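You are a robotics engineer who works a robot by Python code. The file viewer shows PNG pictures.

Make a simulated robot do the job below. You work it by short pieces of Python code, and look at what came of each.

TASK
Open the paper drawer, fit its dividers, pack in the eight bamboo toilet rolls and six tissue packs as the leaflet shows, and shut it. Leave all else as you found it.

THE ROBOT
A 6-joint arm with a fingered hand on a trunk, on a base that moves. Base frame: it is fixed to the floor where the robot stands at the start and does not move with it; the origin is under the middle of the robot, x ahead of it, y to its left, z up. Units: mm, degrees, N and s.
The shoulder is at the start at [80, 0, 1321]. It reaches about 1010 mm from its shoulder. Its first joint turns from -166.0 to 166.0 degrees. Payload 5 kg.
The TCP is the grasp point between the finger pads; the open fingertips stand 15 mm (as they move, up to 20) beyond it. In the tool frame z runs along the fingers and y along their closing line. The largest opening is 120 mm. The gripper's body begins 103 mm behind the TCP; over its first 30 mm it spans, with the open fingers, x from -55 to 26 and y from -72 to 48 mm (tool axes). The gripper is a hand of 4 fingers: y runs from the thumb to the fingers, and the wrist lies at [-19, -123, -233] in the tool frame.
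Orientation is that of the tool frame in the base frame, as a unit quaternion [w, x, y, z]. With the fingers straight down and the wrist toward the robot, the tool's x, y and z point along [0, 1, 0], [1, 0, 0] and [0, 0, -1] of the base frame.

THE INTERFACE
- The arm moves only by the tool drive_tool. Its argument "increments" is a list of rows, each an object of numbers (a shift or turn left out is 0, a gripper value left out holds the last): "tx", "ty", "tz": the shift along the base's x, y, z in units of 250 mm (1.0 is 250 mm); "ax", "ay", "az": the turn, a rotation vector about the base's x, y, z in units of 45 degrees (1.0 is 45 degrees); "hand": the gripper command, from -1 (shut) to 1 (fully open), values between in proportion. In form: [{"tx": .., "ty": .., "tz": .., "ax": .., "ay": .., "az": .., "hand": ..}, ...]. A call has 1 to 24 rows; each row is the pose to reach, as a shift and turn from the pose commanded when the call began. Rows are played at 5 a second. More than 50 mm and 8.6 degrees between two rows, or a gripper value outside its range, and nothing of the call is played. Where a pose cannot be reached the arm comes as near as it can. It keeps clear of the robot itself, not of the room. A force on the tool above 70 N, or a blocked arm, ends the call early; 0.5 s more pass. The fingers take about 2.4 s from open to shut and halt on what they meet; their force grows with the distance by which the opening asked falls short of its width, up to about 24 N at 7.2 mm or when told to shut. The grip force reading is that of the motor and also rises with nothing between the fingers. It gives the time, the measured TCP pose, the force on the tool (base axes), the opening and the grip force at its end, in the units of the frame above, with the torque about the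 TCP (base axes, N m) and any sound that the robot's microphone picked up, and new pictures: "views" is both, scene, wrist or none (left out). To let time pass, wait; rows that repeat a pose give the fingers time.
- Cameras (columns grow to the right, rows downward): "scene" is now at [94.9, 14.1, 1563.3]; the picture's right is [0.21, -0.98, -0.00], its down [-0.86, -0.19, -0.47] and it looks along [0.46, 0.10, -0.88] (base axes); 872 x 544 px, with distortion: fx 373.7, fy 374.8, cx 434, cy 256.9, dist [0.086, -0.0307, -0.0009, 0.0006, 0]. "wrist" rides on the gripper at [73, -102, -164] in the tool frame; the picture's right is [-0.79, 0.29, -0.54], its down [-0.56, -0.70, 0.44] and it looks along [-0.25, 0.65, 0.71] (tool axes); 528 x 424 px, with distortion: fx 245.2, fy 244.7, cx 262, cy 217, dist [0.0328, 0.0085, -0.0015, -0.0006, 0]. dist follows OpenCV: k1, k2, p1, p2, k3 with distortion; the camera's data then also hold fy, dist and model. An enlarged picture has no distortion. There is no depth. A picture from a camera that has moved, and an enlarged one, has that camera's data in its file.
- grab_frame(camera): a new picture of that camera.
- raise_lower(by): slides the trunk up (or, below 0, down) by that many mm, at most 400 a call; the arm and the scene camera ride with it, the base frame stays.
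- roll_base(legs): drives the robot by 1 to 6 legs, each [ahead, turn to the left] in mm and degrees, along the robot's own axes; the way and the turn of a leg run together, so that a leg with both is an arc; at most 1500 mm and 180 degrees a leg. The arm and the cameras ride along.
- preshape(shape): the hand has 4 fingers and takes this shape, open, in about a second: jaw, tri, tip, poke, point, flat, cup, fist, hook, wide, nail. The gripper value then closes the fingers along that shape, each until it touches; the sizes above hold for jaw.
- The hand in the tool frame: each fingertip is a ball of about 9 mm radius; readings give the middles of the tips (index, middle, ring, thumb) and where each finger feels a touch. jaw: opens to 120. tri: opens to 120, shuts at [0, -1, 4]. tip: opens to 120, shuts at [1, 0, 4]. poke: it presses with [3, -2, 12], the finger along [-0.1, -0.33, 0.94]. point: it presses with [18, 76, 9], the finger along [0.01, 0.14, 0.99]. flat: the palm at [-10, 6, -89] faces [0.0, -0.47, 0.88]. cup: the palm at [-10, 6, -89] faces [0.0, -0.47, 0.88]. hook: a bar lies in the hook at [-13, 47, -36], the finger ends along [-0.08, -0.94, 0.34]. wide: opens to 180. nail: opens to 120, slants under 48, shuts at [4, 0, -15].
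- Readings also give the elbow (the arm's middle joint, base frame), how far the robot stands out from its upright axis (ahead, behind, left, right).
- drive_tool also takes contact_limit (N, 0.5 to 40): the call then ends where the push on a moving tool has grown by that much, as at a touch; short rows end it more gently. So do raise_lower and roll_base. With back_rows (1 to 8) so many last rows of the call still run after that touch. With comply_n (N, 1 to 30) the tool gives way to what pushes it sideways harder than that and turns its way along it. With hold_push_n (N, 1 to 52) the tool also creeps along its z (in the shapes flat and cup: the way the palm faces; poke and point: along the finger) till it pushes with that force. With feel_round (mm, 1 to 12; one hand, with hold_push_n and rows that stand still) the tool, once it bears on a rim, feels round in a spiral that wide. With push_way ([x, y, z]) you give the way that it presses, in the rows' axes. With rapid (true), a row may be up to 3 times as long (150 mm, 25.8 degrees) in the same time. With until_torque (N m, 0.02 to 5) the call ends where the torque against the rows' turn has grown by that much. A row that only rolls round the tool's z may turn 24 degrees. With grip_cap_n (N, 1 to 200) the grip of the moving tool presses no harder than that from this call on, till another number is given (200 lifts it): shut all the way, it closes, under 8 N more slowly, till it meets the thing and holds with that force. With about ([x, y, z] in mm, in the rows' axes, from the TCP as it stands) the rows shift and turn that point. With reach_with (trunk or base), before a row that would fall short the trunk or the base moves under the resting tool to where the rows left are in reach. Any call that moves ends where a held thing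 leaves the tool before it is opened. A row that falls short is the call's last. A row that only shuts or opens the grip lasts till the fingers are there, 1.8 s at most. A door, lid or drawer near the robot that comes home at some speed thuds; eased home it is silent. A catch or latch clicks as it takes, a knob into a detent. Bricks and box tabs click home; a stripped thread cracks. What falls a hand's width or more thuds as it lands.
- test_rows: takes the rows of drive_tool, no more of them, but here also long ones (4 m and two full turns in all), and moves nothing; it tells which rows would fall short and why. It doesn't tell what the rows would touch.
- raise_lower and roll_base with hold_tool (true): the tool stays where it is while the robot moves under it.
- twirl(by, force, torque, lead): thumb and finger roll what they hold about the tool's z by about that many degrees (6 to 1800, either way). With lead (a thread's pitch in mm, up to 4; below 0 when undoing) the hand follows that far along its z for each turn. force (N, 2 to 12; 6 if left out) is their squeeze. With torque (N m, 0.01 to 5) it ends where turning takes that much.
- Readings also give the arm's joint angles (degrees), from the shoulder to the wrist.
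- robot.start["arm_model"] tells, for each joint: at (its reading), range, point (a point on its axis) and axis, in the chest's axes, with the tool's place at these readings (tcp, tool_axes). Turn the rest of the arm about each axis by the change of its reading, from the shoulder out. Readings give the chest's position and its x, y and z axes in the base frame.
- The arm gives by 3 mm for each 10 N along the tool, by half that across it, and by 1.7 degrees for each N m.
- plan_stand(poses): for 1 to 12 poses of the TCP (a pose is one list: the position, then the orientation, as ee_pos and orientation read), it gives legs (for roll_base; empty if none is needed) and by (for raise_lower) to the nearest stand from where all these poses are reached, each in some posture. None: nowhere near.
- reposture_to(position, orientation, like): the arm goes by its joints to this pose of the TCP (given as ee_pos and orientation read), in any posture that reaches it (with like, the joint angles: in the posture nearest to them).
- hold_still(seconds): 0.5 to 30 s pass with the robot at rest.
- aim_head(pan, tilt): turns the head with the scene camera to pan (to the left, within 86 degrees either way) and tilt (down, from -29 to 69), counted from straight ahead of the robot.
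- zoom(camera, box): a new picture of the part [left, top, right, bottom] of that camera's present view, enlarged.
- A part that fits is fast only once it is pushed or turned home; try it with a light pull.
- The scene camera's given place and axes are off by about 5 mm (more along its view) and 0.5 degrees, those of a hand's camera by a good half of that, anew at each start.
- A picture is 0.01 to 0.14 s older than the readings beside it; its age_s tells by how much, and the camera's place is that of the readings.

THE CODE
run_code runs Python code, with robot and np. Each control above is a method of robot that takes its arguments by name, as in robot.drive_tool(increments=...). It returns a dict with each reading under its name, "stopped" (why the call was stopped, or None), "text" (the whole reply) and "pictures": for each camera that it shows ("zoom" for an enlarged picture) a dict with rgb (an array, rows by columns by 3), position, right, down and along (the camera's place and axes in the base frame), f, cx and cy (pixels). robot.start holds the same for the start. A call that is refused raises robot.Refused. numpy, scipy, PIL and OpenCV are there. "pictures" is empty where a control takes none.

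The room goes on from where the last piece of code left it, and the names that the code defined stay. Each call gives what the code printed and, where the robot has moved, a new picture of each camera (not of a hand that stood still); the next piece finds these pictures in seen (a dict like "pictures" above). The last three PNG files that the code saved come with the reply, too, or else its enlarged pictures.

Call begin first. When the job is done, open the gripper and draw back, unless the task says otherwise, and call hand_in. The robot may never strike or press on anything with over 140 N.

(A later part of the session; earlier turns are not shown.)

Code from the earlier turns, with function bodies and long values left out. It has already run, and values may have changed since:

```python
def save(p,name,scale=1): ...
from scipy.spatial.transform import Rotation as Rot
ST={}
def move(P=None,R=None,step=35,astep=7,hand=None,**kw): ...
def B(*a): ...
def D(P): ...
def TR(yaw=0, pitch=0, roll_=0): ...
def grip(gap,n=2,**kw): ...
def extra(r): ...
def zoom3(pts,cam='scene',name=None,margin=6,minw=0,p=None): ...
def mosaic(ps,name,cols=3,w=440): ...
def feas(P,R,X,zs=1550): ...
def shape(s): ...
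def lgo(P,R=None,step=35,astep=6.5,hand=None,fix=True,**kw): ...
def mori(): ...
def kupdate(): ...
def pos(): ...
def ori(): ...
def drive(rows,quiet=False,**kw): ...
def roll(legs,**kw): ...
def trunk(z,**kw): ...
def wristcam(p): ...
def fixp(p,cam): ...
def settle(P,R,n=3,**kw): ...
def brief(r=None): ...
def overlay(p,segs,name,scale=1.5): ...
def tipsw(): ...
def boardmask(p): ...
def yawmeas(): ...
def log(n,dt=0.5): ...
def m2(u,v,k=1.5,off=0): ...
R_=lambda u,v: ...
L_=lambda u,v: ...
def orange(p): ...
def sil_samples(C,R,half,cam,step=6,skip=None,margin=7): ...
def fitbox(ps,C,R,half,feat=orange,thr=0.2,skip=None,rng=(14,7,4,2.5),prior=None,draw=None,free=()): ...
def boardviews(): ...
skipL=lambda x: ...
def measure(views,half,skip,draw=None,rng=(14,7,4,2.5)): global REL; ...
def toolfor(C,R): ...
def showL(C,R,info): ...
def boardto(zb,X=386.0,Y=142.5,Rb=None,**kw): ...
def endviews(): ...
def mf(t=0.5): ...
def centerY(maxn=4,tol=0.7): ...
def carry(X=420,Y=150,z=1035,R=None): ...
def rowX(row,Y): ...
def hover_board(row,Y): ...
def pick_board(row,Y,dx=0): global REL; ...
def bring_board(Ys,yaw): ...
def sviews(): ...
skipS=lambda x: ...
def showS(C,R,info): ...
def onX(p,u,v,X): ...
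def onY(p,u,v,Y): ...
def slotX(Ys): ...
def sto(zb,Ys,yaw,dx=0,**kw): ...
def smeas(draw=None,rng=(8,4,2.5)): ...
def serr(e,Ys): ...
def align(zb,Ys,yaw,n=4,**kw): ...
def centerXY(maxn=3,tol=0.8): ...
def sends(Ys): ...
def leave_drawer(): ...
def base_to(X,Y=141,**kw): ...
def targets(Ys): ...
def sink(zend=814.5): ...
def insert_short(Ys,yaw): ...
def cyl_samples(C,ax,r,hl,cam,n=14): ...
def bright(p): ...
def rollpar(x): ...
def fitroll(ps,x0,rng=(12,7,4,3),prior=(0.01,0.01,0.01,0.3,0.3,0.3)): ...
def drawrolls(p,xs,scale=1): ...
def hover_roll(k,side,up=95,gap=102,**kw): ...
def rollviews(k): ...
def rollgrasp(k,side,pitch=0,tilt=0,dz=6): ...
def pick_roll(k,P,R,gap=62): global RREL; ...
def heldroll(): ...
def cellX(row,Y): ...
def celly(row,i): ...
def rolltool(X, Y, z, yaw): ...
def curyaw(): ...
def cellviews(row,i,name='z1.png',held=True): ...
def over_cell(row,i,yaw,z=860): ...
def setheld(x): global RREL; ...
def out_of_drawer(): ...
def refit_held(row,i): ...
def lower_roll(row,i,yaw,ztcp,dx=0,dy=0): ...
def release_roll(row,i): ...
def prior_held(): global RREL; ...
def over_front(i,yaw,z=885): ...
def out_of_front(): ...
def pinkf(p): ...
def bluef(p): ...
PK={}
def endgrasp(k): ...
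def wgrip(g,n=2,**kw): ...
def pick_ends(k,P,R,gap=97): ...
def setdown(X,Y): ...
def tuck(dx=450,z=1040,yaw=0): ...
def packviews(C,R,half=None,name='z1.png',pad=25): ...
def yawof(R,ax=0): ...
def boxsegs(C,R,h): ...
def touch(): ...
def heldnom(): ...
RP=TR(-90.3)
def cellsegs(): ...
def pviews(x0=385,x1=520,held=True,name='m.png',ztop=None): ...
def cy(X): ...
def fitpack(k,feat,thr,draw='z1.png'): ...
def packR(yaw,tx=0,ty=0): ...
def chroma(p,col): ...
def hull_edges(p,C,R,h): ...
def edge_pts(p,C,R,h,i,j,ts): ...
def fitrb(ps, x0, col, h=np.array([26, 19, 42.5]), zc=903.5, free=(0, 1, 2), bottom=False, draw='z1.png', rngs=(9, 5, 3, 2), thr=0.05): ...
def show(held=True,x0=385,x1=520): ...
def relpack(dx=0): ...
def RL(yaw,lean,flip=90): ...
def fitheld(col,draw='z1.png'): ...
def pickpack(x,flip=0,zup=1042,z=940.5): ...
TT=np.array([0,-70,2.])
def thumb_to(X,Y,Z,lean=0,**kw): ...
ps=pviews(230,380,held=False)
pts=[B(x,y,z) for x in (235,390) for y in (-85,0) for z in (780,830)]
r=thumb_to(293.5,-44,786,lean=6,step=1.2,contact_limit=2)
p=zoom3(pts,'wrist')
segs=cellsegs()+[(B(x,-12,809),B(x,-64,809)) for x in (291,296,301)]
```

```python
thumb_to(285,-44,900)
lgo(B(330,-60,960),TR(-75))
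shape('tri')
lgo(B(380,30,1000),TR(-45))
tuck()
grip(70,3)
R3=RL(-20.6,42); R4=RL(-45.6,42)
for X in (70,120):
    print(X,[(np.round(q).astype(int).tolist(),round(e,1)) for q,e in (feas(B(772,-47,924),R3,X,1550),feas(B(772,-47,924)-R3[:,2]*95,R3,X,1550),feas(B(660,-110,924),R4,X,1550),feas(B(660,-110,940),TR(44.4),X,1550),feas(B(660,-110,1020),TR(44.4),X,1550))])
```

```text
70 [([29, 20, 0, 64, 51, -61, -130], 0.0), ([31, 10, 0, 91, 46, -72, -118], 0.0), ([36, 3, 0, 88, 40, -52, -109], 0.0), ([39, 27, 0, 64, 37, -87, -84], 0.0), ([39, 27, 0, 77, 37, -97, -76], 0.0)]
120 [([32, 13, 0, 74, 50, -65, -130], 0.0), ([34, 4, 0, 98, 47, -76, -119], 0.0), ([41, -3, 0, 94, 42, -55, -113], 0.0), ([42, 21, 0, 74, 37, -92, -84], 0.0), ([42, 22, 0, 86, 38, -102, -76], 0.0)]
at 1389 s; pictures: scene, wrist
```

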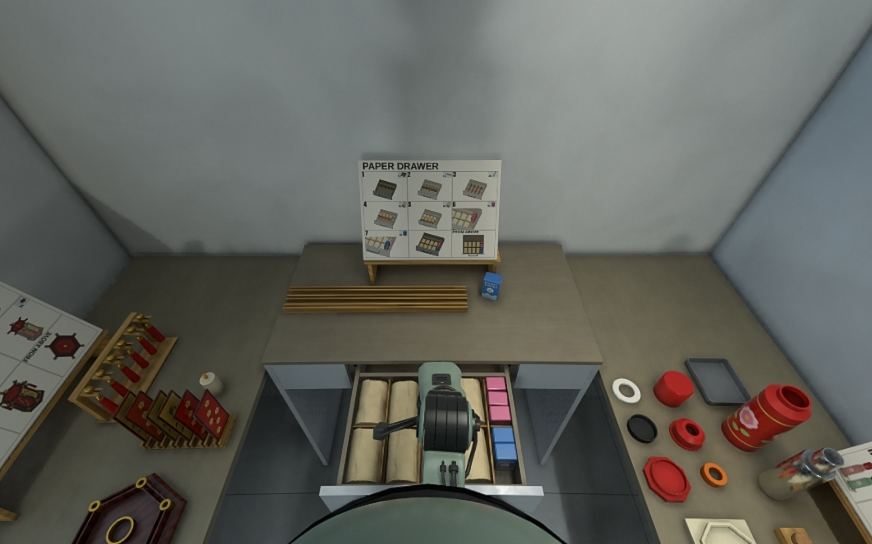

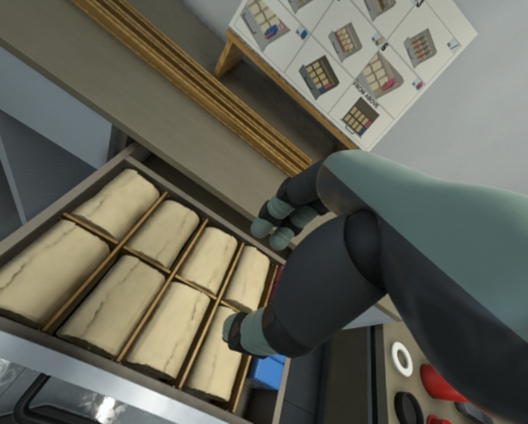

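```python
base_to(70)
lgo(B(620,20,1020),RL(-20.6,20,55))
P4=B(772.5,-47.4,921)-R3[:,2]*4
lgo(P4-R3[:,2]*95,R3)
settle(P4-R3[:,2]*95,R3,3)
brief()
ps=packviews(*PK['b3'],pad=40)
xb=fitrb(ps[1:],(772.5,-47.4,69.4),'b',draw=None)
fitrb(ps[:1],(772.5,-47.4,69.4),'b',draw=None)
xb2=fitrb(ps,xb[:3],'b')
```

```text
desk frame (array([ 70.1, 134.3]), -0.40000000000000036)
t 1398.4 cmd [710.7 -24.1 994.6] meas [711.9 -24.4 995. ] F [-0.1  0.4  0.3] T [0.0, 0.0, -0.02] gap 69.5 gf 0.1 q [30, 10, 0, 91, 46, -72, -117]
fit [772.9 -47.8  68.    0.    0.    0.    0.    0. ] n 44 med 0.19
Traceback (most recent call last):
  File "code157", line 9, in <module>
    fitrb(ps[:1],(772.5,-47.4,69.4),'b',draw=None)
    ~~~~~^^^^^^^^^^^^^^^^^^^^^^^^^^^^^^^^^^^^^^^^^
  File "code130", line 50, in fitrb
    r=least_squares(res,x[free],loss='cauchy',f_scale=0.5); x[free]=r.x
  File "code130", line 49, in res
    return np.concatenate(o)
           ~~~~~~~~~~~~~~^^^
ValueError: need at least one array to concatenate
at 1398 s; pictures: scene, wrist, 1859_zoom.png, 1861_zoom.png
```

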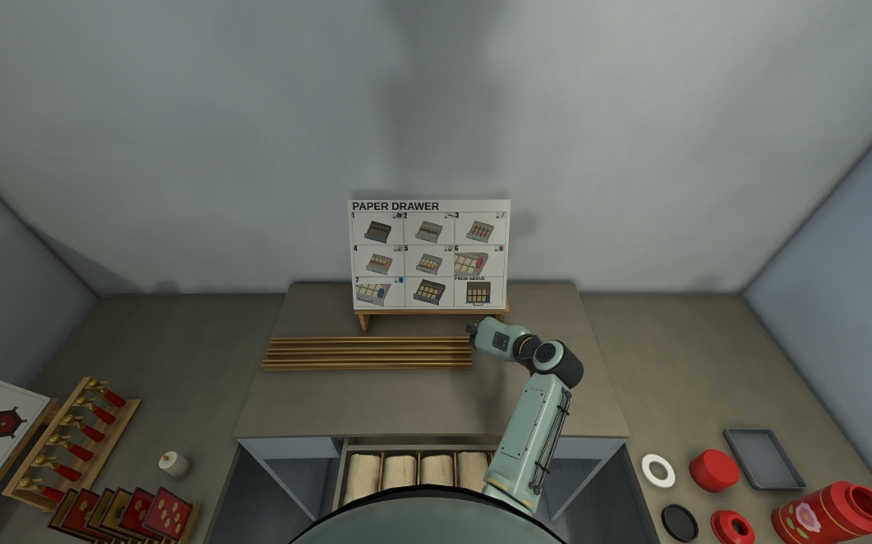

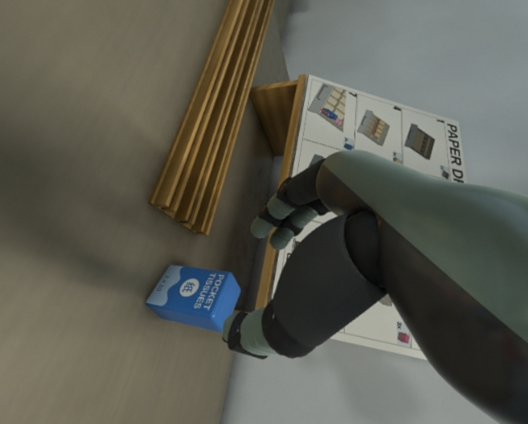

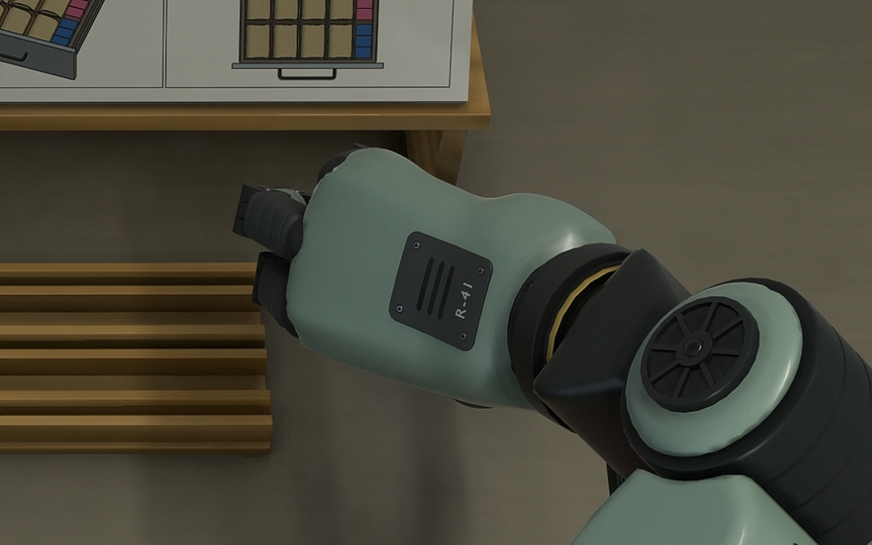

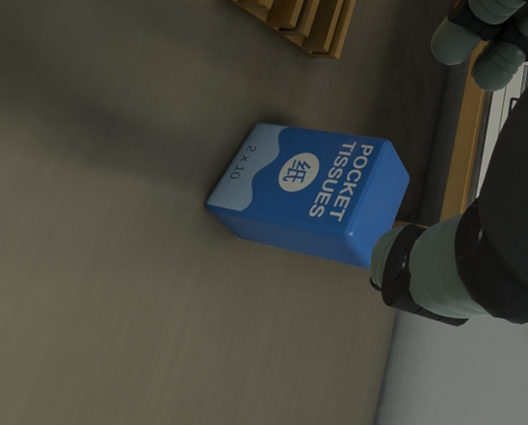

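```python
R3=RL(-21.5,44)
P4=B(772.7,-47.7,921)-R3[:,2]*4
r=move(P4-R3[:,2]*50,R3,step=15)
r=move(P4,R3,step=6,contact_limit=2.5); print(r['stopped']); brief(); print(touch())
print(np.round([D(t) for t in tipsw()],1))
ps=packviews(*PK['b3'],pad=70); mosaic(ps,'m.png',2,760)
```

```text
None
t 1402.0 cmd [770.  -46.6 923.8] meas [769.6 -46.5 923.7] F [-0.  -0.4 -0.3] T [-0.01, 0.03, 0.0] gap 69.5 gf 0.1 q [29, 19, 0, 66, 52, -58, -131]
['finger_gap: 69.5']
[[781.7  -4.6 912.6]
 [796.3  -9.8 927.6]
 [747.1 -46.9 994. ]
 [756.1 -90.5 920.7]]
at 1402 s; pictures: scene, wrist, m.png
```

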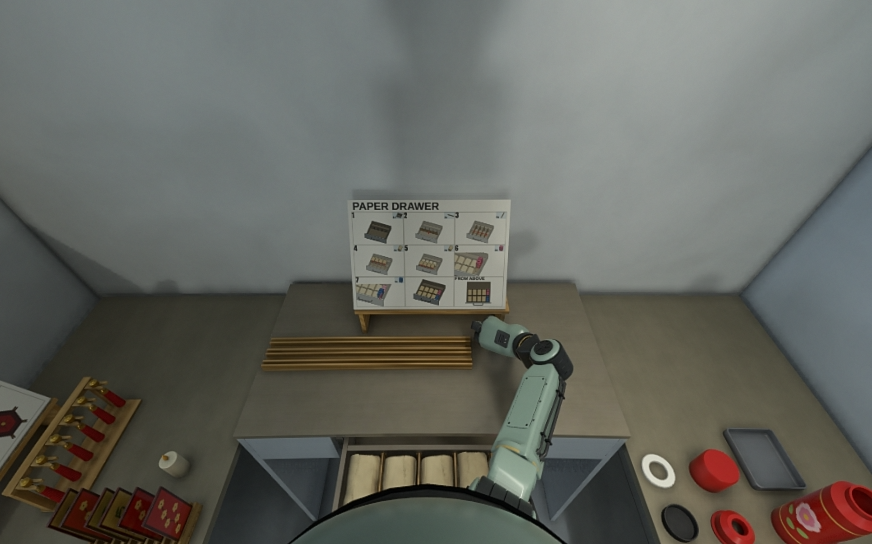

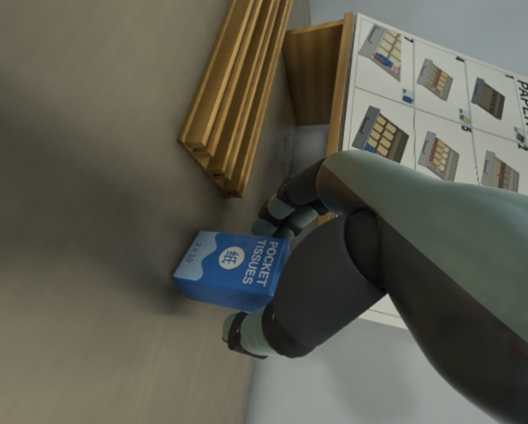

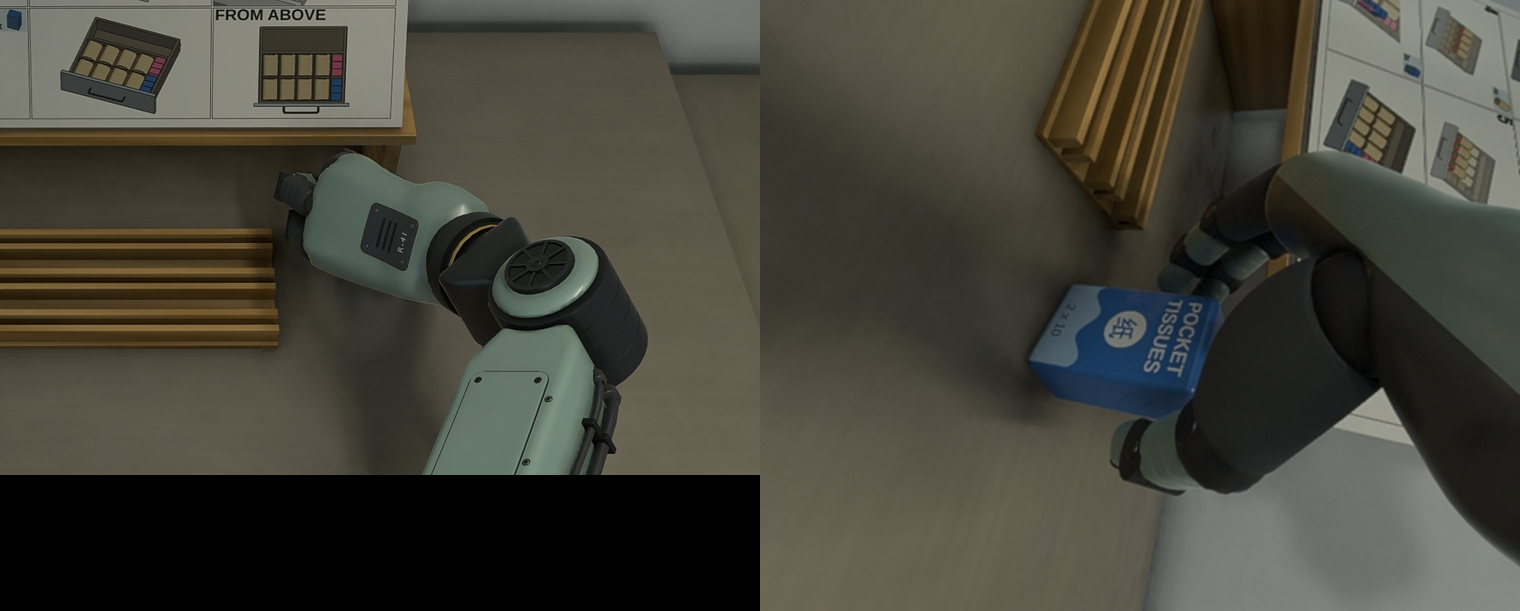

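```python
grip(57,2,grip_cap_n=4); move(P4,R3)
grip(51,2,grip_cap_n=4)
r=grip(42,5,grip_cap_n=4); brief(); print(touch(),extra(r))
move(P4+B(-8,0,9)-B(0,0,0),R3,step=4); print(touch())
move(P4+B(-40,-25,12)-B(0,0,0),R3,step=12)
R4=RL(-46.5,44)
P5=B(660,-110,921)-R4[:,2]*4
lgo(P5+np.array([0,0,12]),R4,step=20,fix=False)
move(P5+np.array([0,0,4]),R4,step=4)
brief(); print(touch())
ps=packviews(B(660,-110,907.5),packR(43.5))
xx=fitrb(ps[1:],(660,-110,43.5),'b',zc=907.5,free=(0,1,2,3,6,7),bottom=True,thr=0.03)
```

```text
t 1405.7 cmd [770.1 -46.7 923.9] meas [769.4 -46.5 924. ] F [-0.4  0.2 -0.1] T [0.04, 0.01, -0.02] gap 48.9 gf 3.7 q [29, 19, 0, 66, 52, -58, -131]
['finger_gap: 48.9', 'touch: [[11.1, 25.6, 4.5], [-11.1, 26.5, 5.3], -, [-0.1, -26.1, 3.0]]'] []
['finger_gap: 48.9', 'touch: [[10.9, 25.9, 4.7], [-10.3, 25.1, 4.6], -, [-0.4, -26.0, 2.9]]']
t 1410.4 cmd [ 658.1 -108.1  927.9] meas [ 658.4 -108.4  927.8] F [ 0.3  0.5 -0.5] T [0.01, 0.03, 0.0] gap 47.8 gf 4.1 q [35, 1, 0, 89, 39, -49, -109]
['finger_gap: 47.8', 'touch: [[10.9, 24.8, 4.8], [-11.1, 25.5, 4.3], -, [0.9, -26.8, 4.2]]']
fit [ 660.3 -109.9   44.5   -0.8    0.     0.    -0.1   -0.8] n 47 med 0.07
at 1410 s; pictures: scene, wrist, z1.png
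```

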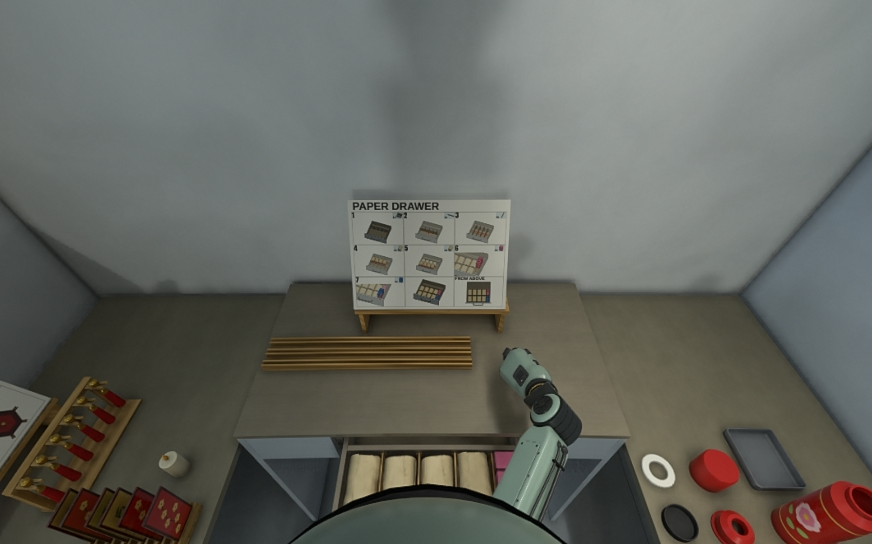

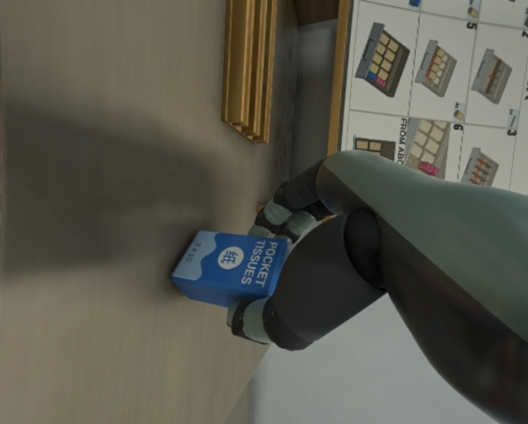

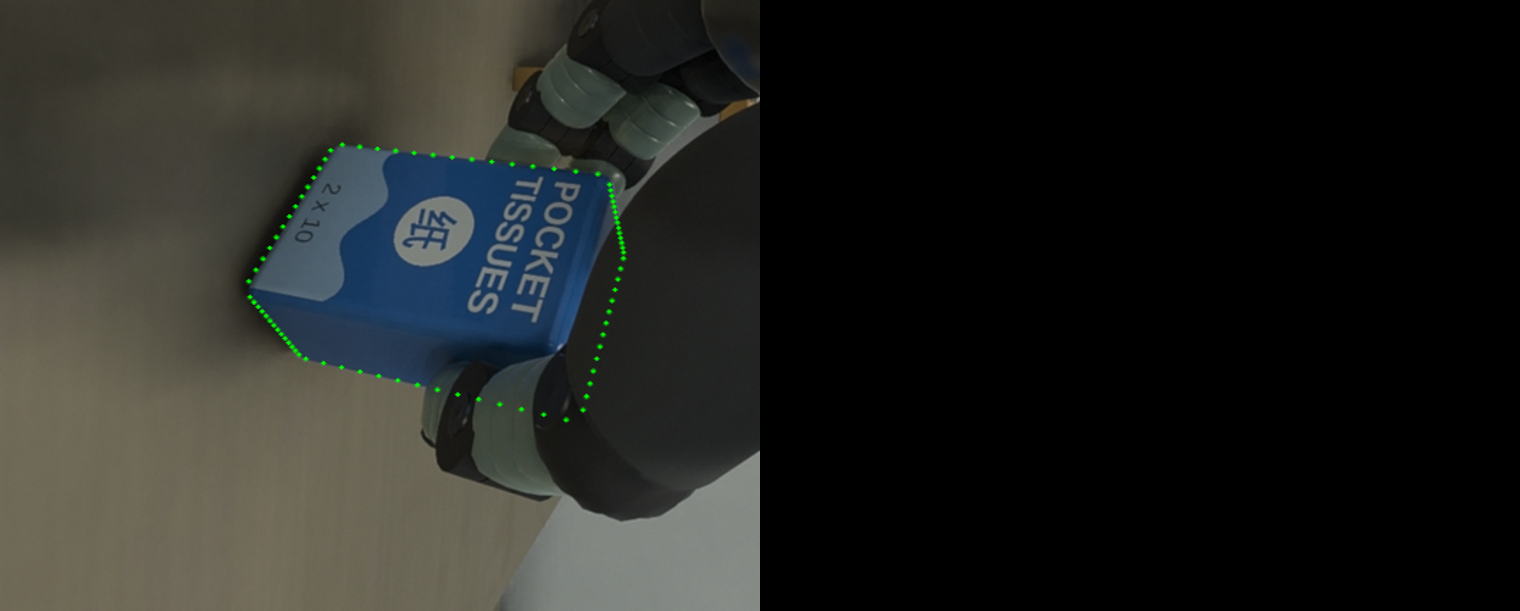

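```python
r=move(P5+np.array([0,0,-1.0]),R4,step=1.5,contact_limit=1.5); print(r['stopped']); brief(); print(mf(0.5))
r=grip(57,3); r=grip(76,3); print(extra(r),touch())
move(pos()-R4[:,2]*100,R4,step=20)
lgo(B(650,-115,1012),TR(44))
settle(B(655,-115,1010),TR(44),2)
ps=packviews(B(660,-110,903.5),packR(44))
xb=fitrb(ps[1:],(660,-110,44),'b',draw=None)
xb2=fitrb(ps,xb[:3],'b')
```

```text
>> stopped in row 4: the force on the tool changed by as much as was aske []
stopped in row 4: the force on the tool changed by as much as was asked; the commanded pose now lies on the row's line, as far along as the tool got
t 1412.0 cmd [ 657.6 -109.1  923.8] meas [ 657.6 -109.1  923.8] F [-0.3  0.2  0.7] T [-0.02, 0.02, 0.01] gap 47.8 gf 3.5 q [35, 1, 0, 88, 40, -48, -110]
[-0.3 -0.   0.3]
[] ['finger_gap: 74.3']
fit [ 659.3 -111.9   43.6    0.     0.     0.     0.     0. ] n 48 med 0.18
fit [ 660.2 -111.4   43.7    0.     0.     0.     0.     0. ] n 86 med 0.38
at 1421 s; pictures: scene, wrist, z1.png
```

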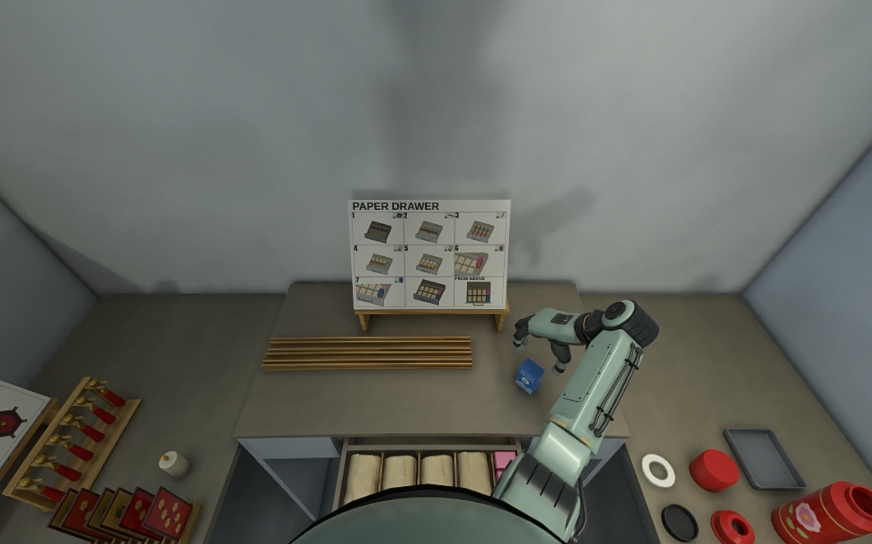

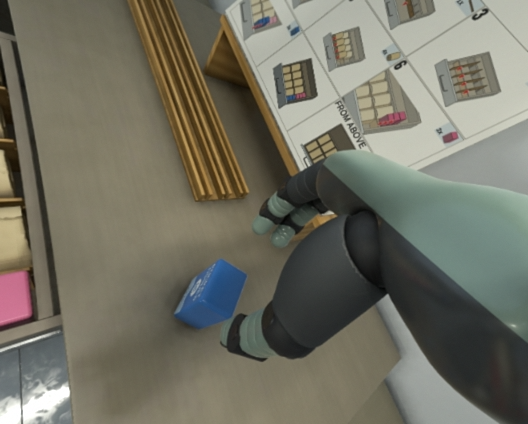

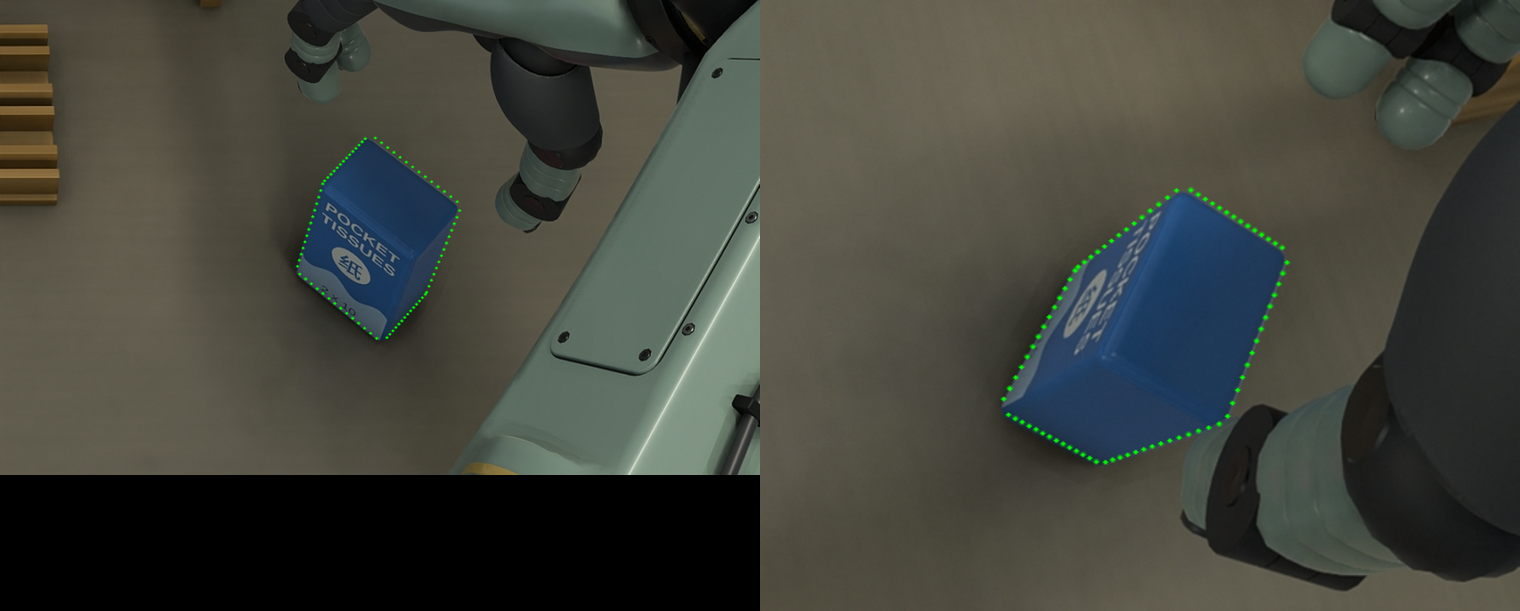

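```python
xb[:3]=(659.5,-111.7,43.6)
if pickpack(xb,zup=1020):
    lgo(B(570,-30,1030),TR(10))
    lgo(B(540,141,1040),TR(0))
    base_to(-130)
    lgo(B(370,30,990),TR(-50))
    lgo(B(295,-37,940),RP)
    settle(B(279,-38,902),RP,3)
    brief(); print(touch())
    Cc,Rr=fitheld('b')
    ps=show(True,250,385)
```

```text
t 1428.0 cmd [ 659.5 -111.7  940.5] meas [ 660.  -111.1  941.7] F [0.8 0.4 1.3] T [0.03, -0.01, 0.05] gap 48.9 gf 4.3 q [38, 26, 0, 65, 37, -86, -83]
['finger_gap: 48.9', 'touch: [[10.8, 26.0, 5.5], [-10.8, 26.1, 4.6], -, [-0.1, -25.7, 2.2]]'] []
t 1430.6 cmd [ 659.5 -111.7 1020. ] meas [ 660.1 -111.3 1020.3] F [ 0.   0.  -0.2] T [-0.03, -0.01, -0.01] gap 47.5 gf 3.2 q [38, 27, 0, 78, 37, -97, -75]
['finger_gap: 47.5', 'touch: [[10.6, 26.0, 5.0], [-11.6, 25.9, 4.5], -, [0.6, -25.8, 4.1]]'] []
desk frame (array([-128.8,  139.1]), -0.09999999999999964)
t 1444.3 cmd [279. -38. 902.] meas [279.  -38.1 901.4] F [-0.   0.1 -0.7] T [0.01, 0.0, -0.02] gap 49.9 gf 3.4 q [10, -9, 0, 104, -36, -89, 79]
['finger_gap: 49.9', 'touch: [[10.8, 26.4, 3.6], [-10.7, 26.1, 5.6], -, [-0.3, -26.3, 3.4]]']
fit [280.5 -37.1 -89.8   0.5   0.    0.    1.9   1. ] n 91 med 0.2
nom [279.  -37.3 865. ] bottom [282.  -36.3 823.1] top [279.1 -37.8 908. ]
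at 1444 s; pictures: scene, wrist, z1.png, o0.png, o1.png
```

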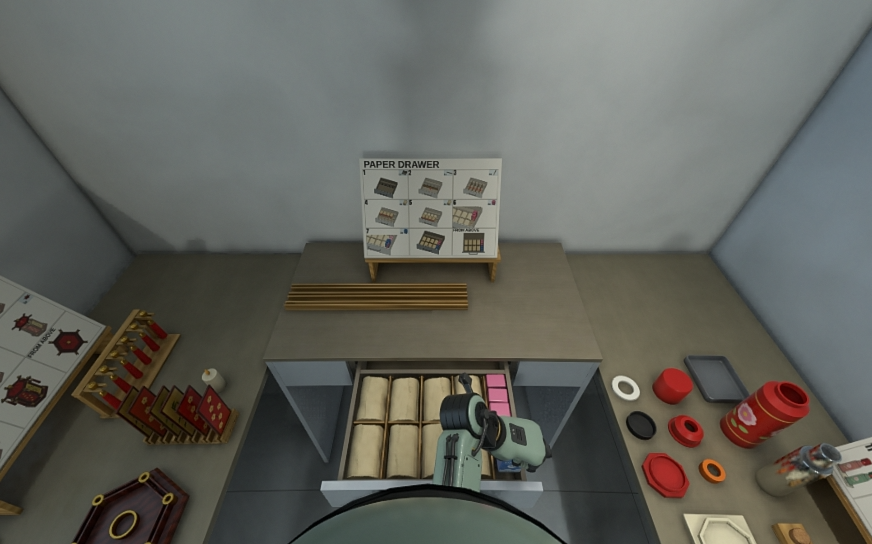

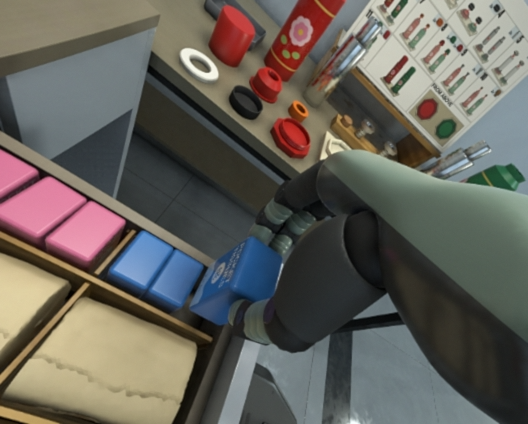

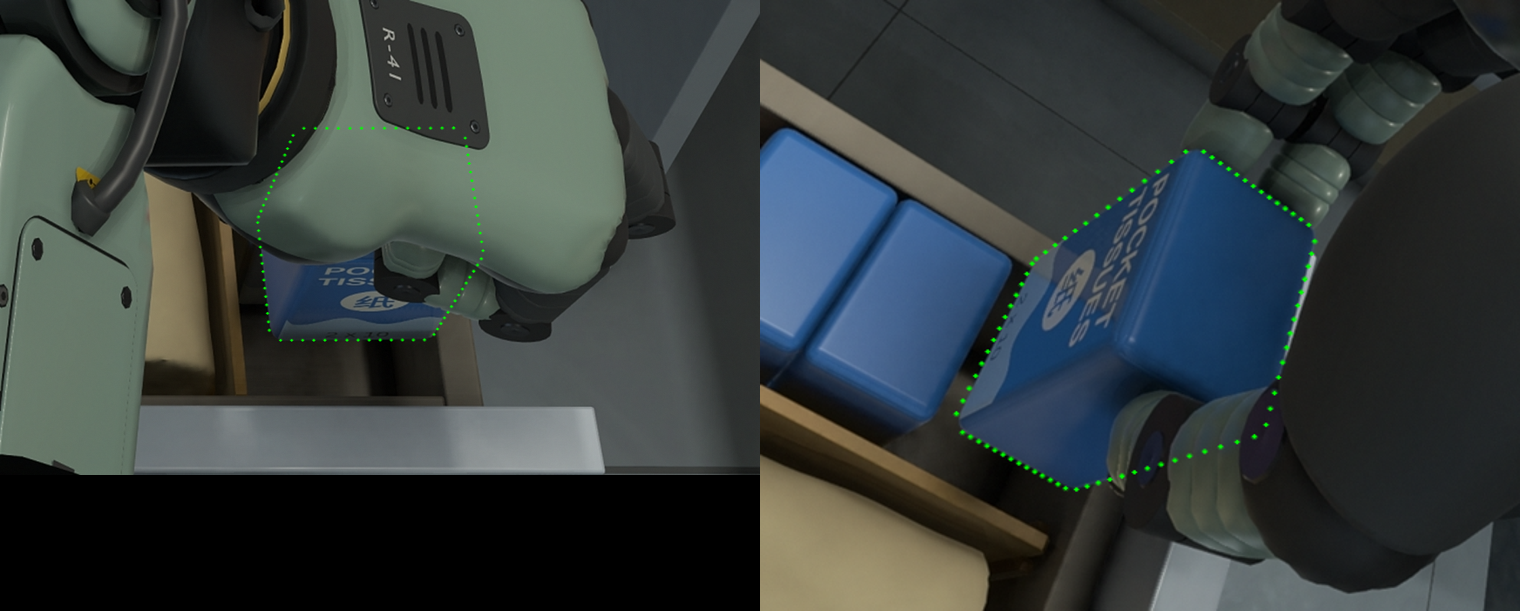

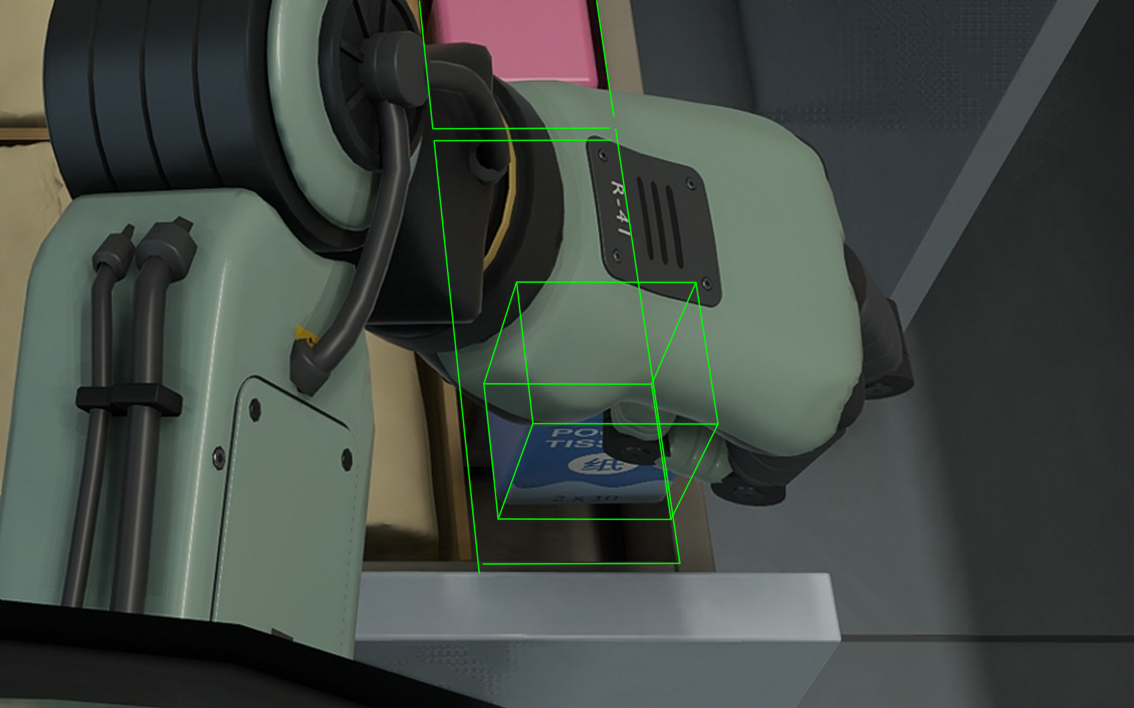

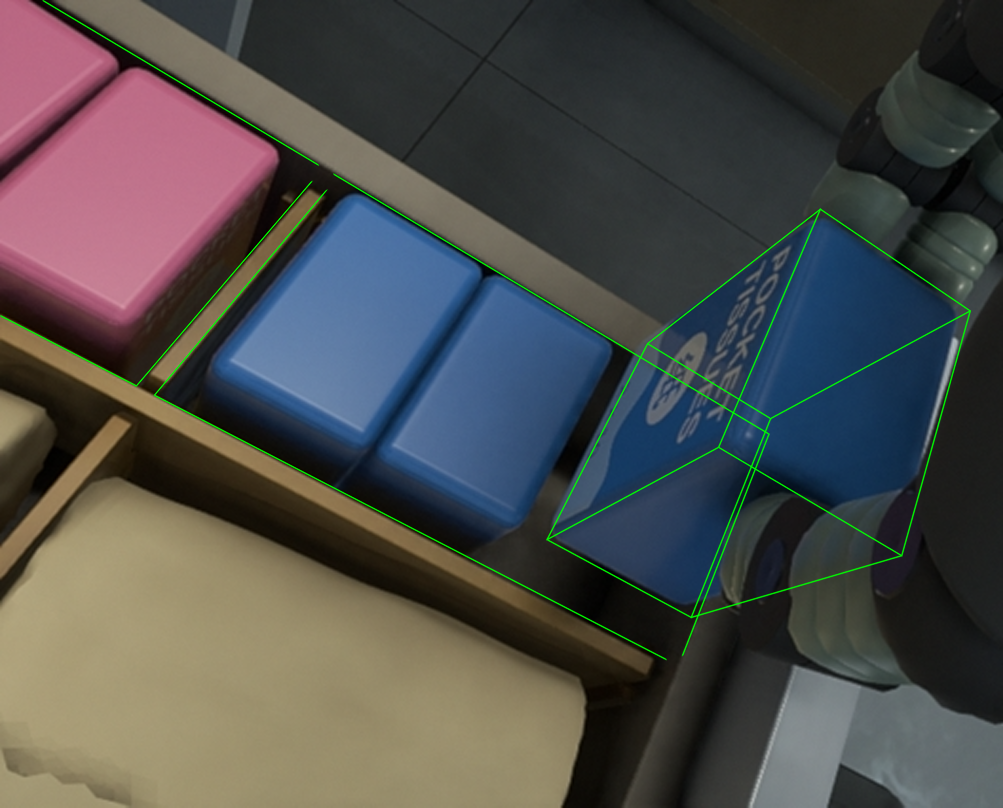

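```python
move(B(276.5,-39.2,900),RP)
r=move(B(276.5,-39.2,858),RP,step=4,contact_limit=2); print(r['stopped']); brief(); print(touch())
if not r['stopped']:
    r=move(B(277.5,-38.5,822),RP,step=4,contact_limit=2); print(r['stopped']); brief(); print(touch(),mf(0.5))
ps=show(True,250,385)
```

```text
None
t 1447.4 cmd [276.5 -39.1 857.8] meas [276.5 -38.9 856.7] F [-0.1 -0.7  0. ] T [0.05, 0.01, -0.03] gap 49.9 gf 4.3 q [10, -8, 0, 96, -37, -83, 83]
['finger_gap: 49.9', 'touch: [[10.8, 26.2, 3.9], [-11.3, 25.9, 5.6], -, [-0.3, -26.5, 3.6]]']
None
t 1449.6 cmd [277.6 -38.5 822.2] meas [278.2 -38.6 823.1] F [ 0.2  0.3 -1.1] T [0.01, -0.02, 0.02] gap 49.9 gf 3.9 q [10, -7, 0, 89, -37, -78, 87]
['finger_gap: 49.9', 'touch: [[10.7, 26.1, 3.9], [-11.1, 25.9, 5.0], -, [0.2, -25.6, 3.5]]'] [-0.1  0.5 -0.2]
at 1450 s; pictures: scene, wrist, o0.png, o1.png
```

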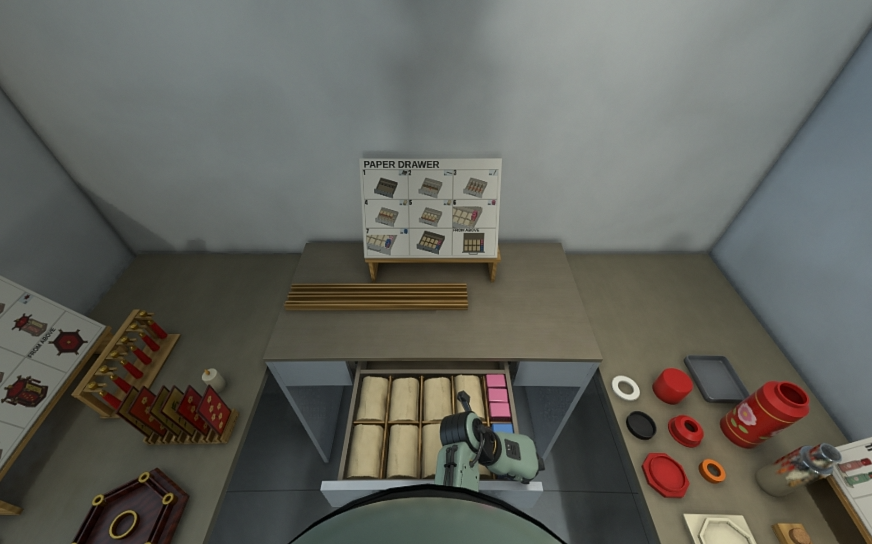

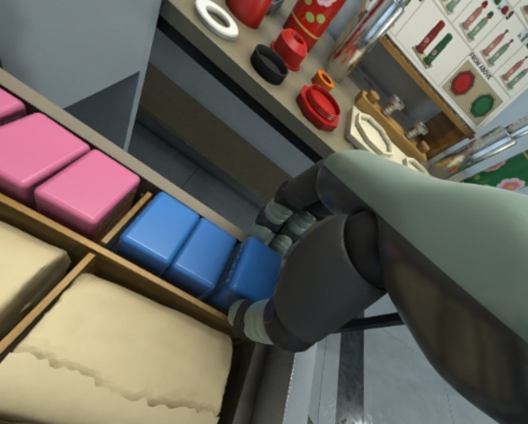

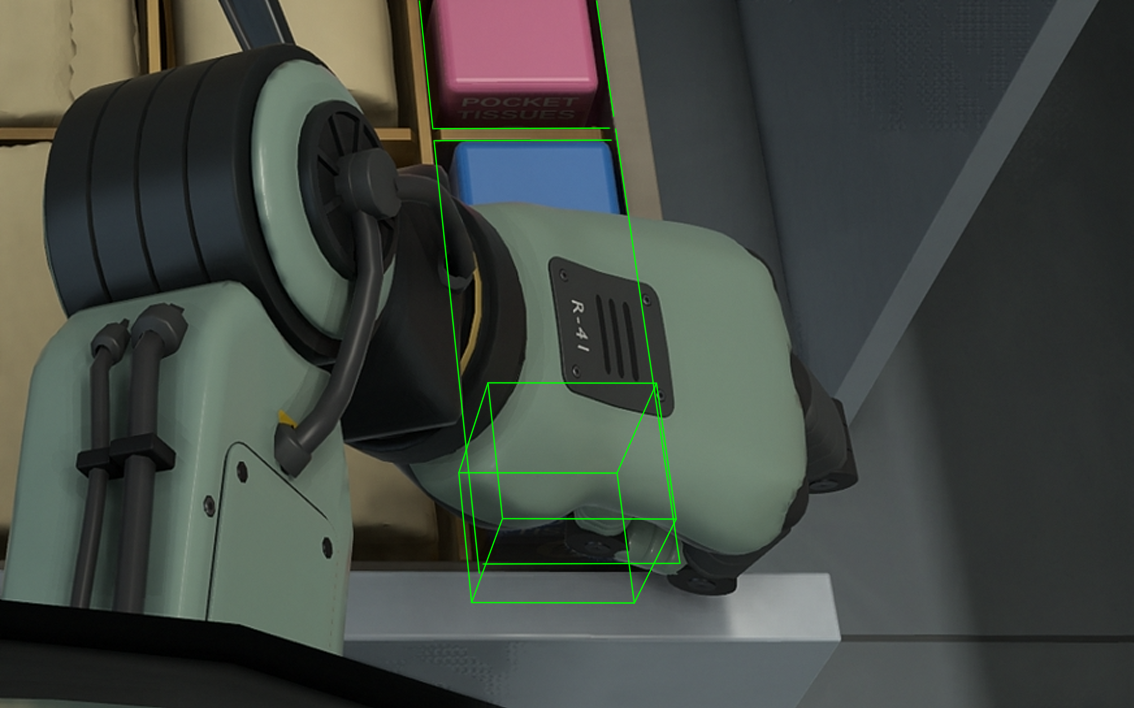

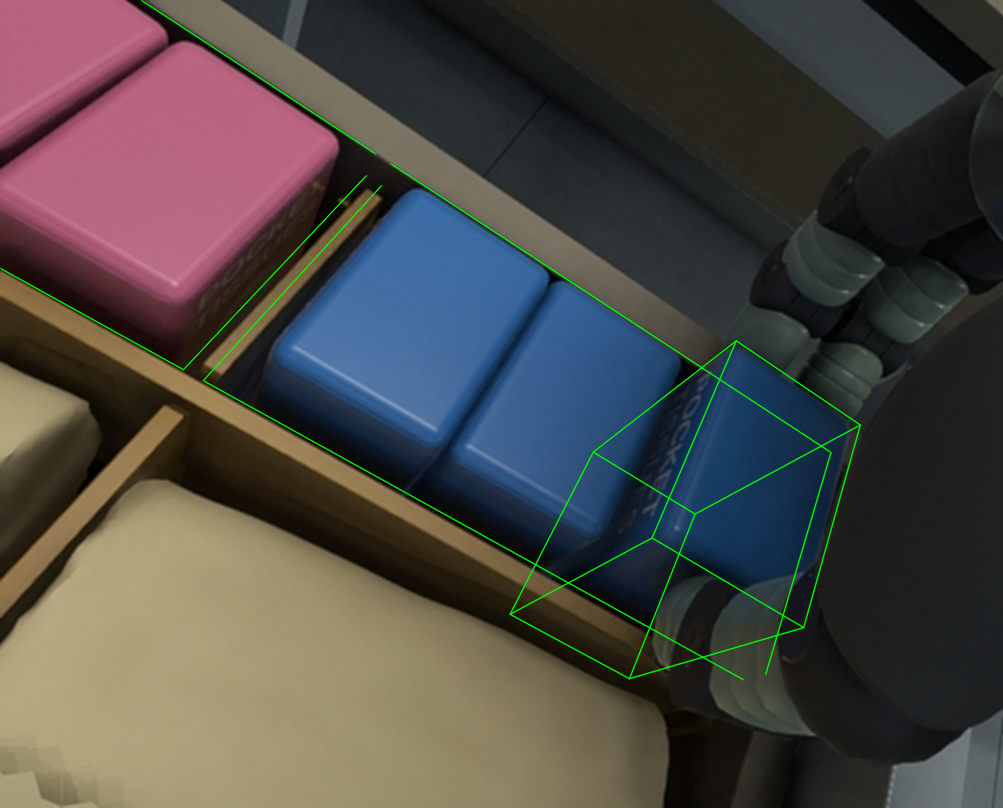

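```python
move(B(278.5,-38.3,821),RP,step=2)
relpack(dx=2)
lgo(B(300,-30,915),RP)
pw=pviews(250,520,held=False)[1]
lgo(B(380,-150,1000),TR(-50))
lgo(B(400,-330,1060),TR(-30))
psn=zoom3([B(x,y,z) for x in (220,540) for y in (-110,395) for z in (800,840)],'scene')
save(psn,'z1.png'); save(pw,'z2.png')
```

```text
[] ['finger_gap: 55.3']
[] ['finger_gap: 61.9']
at 1460 s; pictures: scene, wrist, z1.png, z2.png
```

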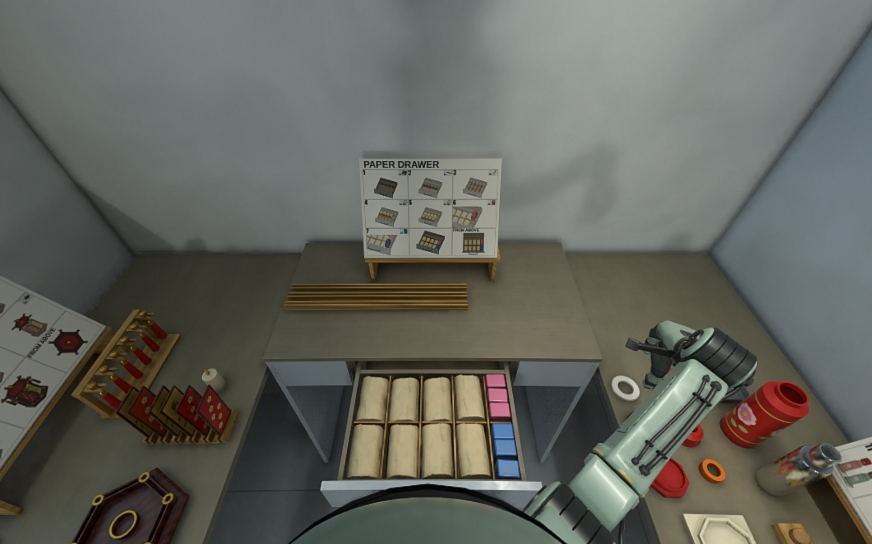

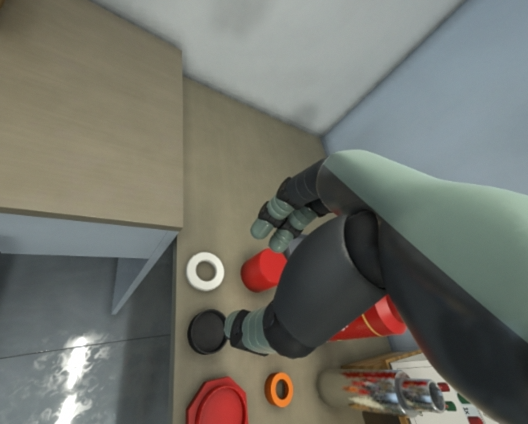

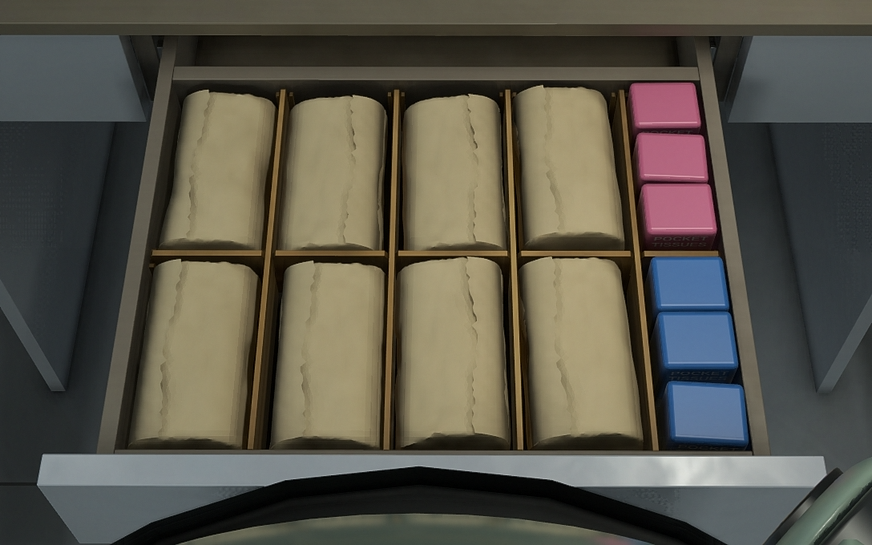

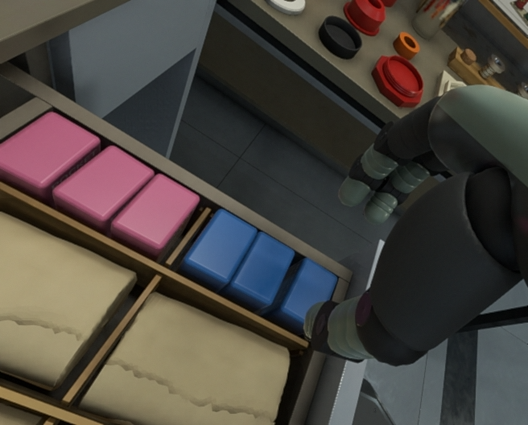

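```python
pts=[B(x,y,z) for x in (245,525) for y in (-85,10) for z in (800,815)]
pa=zoom3([B(x,y,z) for x in (245,390) for y in (-85,10) for z in (800,815)],'scene')
pb=zoom3([B(x,y,z) for x in (380,525) for y in (-85,10) for z in (800,815)],'scene')
lgo(B(380,-150,1000),TR(-50))
lgo(B(335,-75,930),RP)
pc=zoom3(pts,'wrist')
# top outlines at z=811.5 located from the scene view, drawn in both views
def top_pose(p,x0,col):
    return fitrb([p],x0,col,zc=769,draw=None,rngs=(5,3,2),thr=0.03)
segs=[]
for p_,x0,col in ((pa,(273,-38,90),'b'),(pa,(320,-39,90),'b'),(pa,(359,-39,90),'b'),(pb,(412,-37,90),'p'),(pb,(452,-38,90),'p'),(pb,(494,-37,90),'p')):
    x=top_pose(p_,x0,col); R=packR(x[2]); C=B(x[0],x[1],811.5)
    cs=[C+R@np.array([a*22.5,b*15.3,0]) for a,b in ((1,1),(1,-1),(-1,-1),(-1,1))]
    segs+=[(cs[i],cs[(i+1)%4]) for i in range(4)]
overlay(pa,segs,'o0.png',1.2); overlay(pb,segs,'o1.png',1.2); overlay(pc,segs,'o2.png',2.6)
```

```text
fit [275.9 -39.5  88.    0.    0.    0.    0.    0. ] n 23 med 0.15
fit [317.2 -39.6  89.4   0.    0.    0.    0.    0. ] n 21 med 0.07
fit [359.  -39.6  90.    0.    0.    0.    0.    0. ] n 32 med 0.05
fit [412.1 -40.3  89.8   0.    0.    0.    0.    0. ] n 19 med 0.01
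fit [449.3 -40.5  89.6   0.    0.    0.    0.    0. ] n 13 med 0.04
fit [495.4 -40.8  90.    0.    0.    0.    0.    0. ] n 26 med 0.09
at 1464 s; pictures: scene, wrist, o0.png, o1.png, o2.png
```

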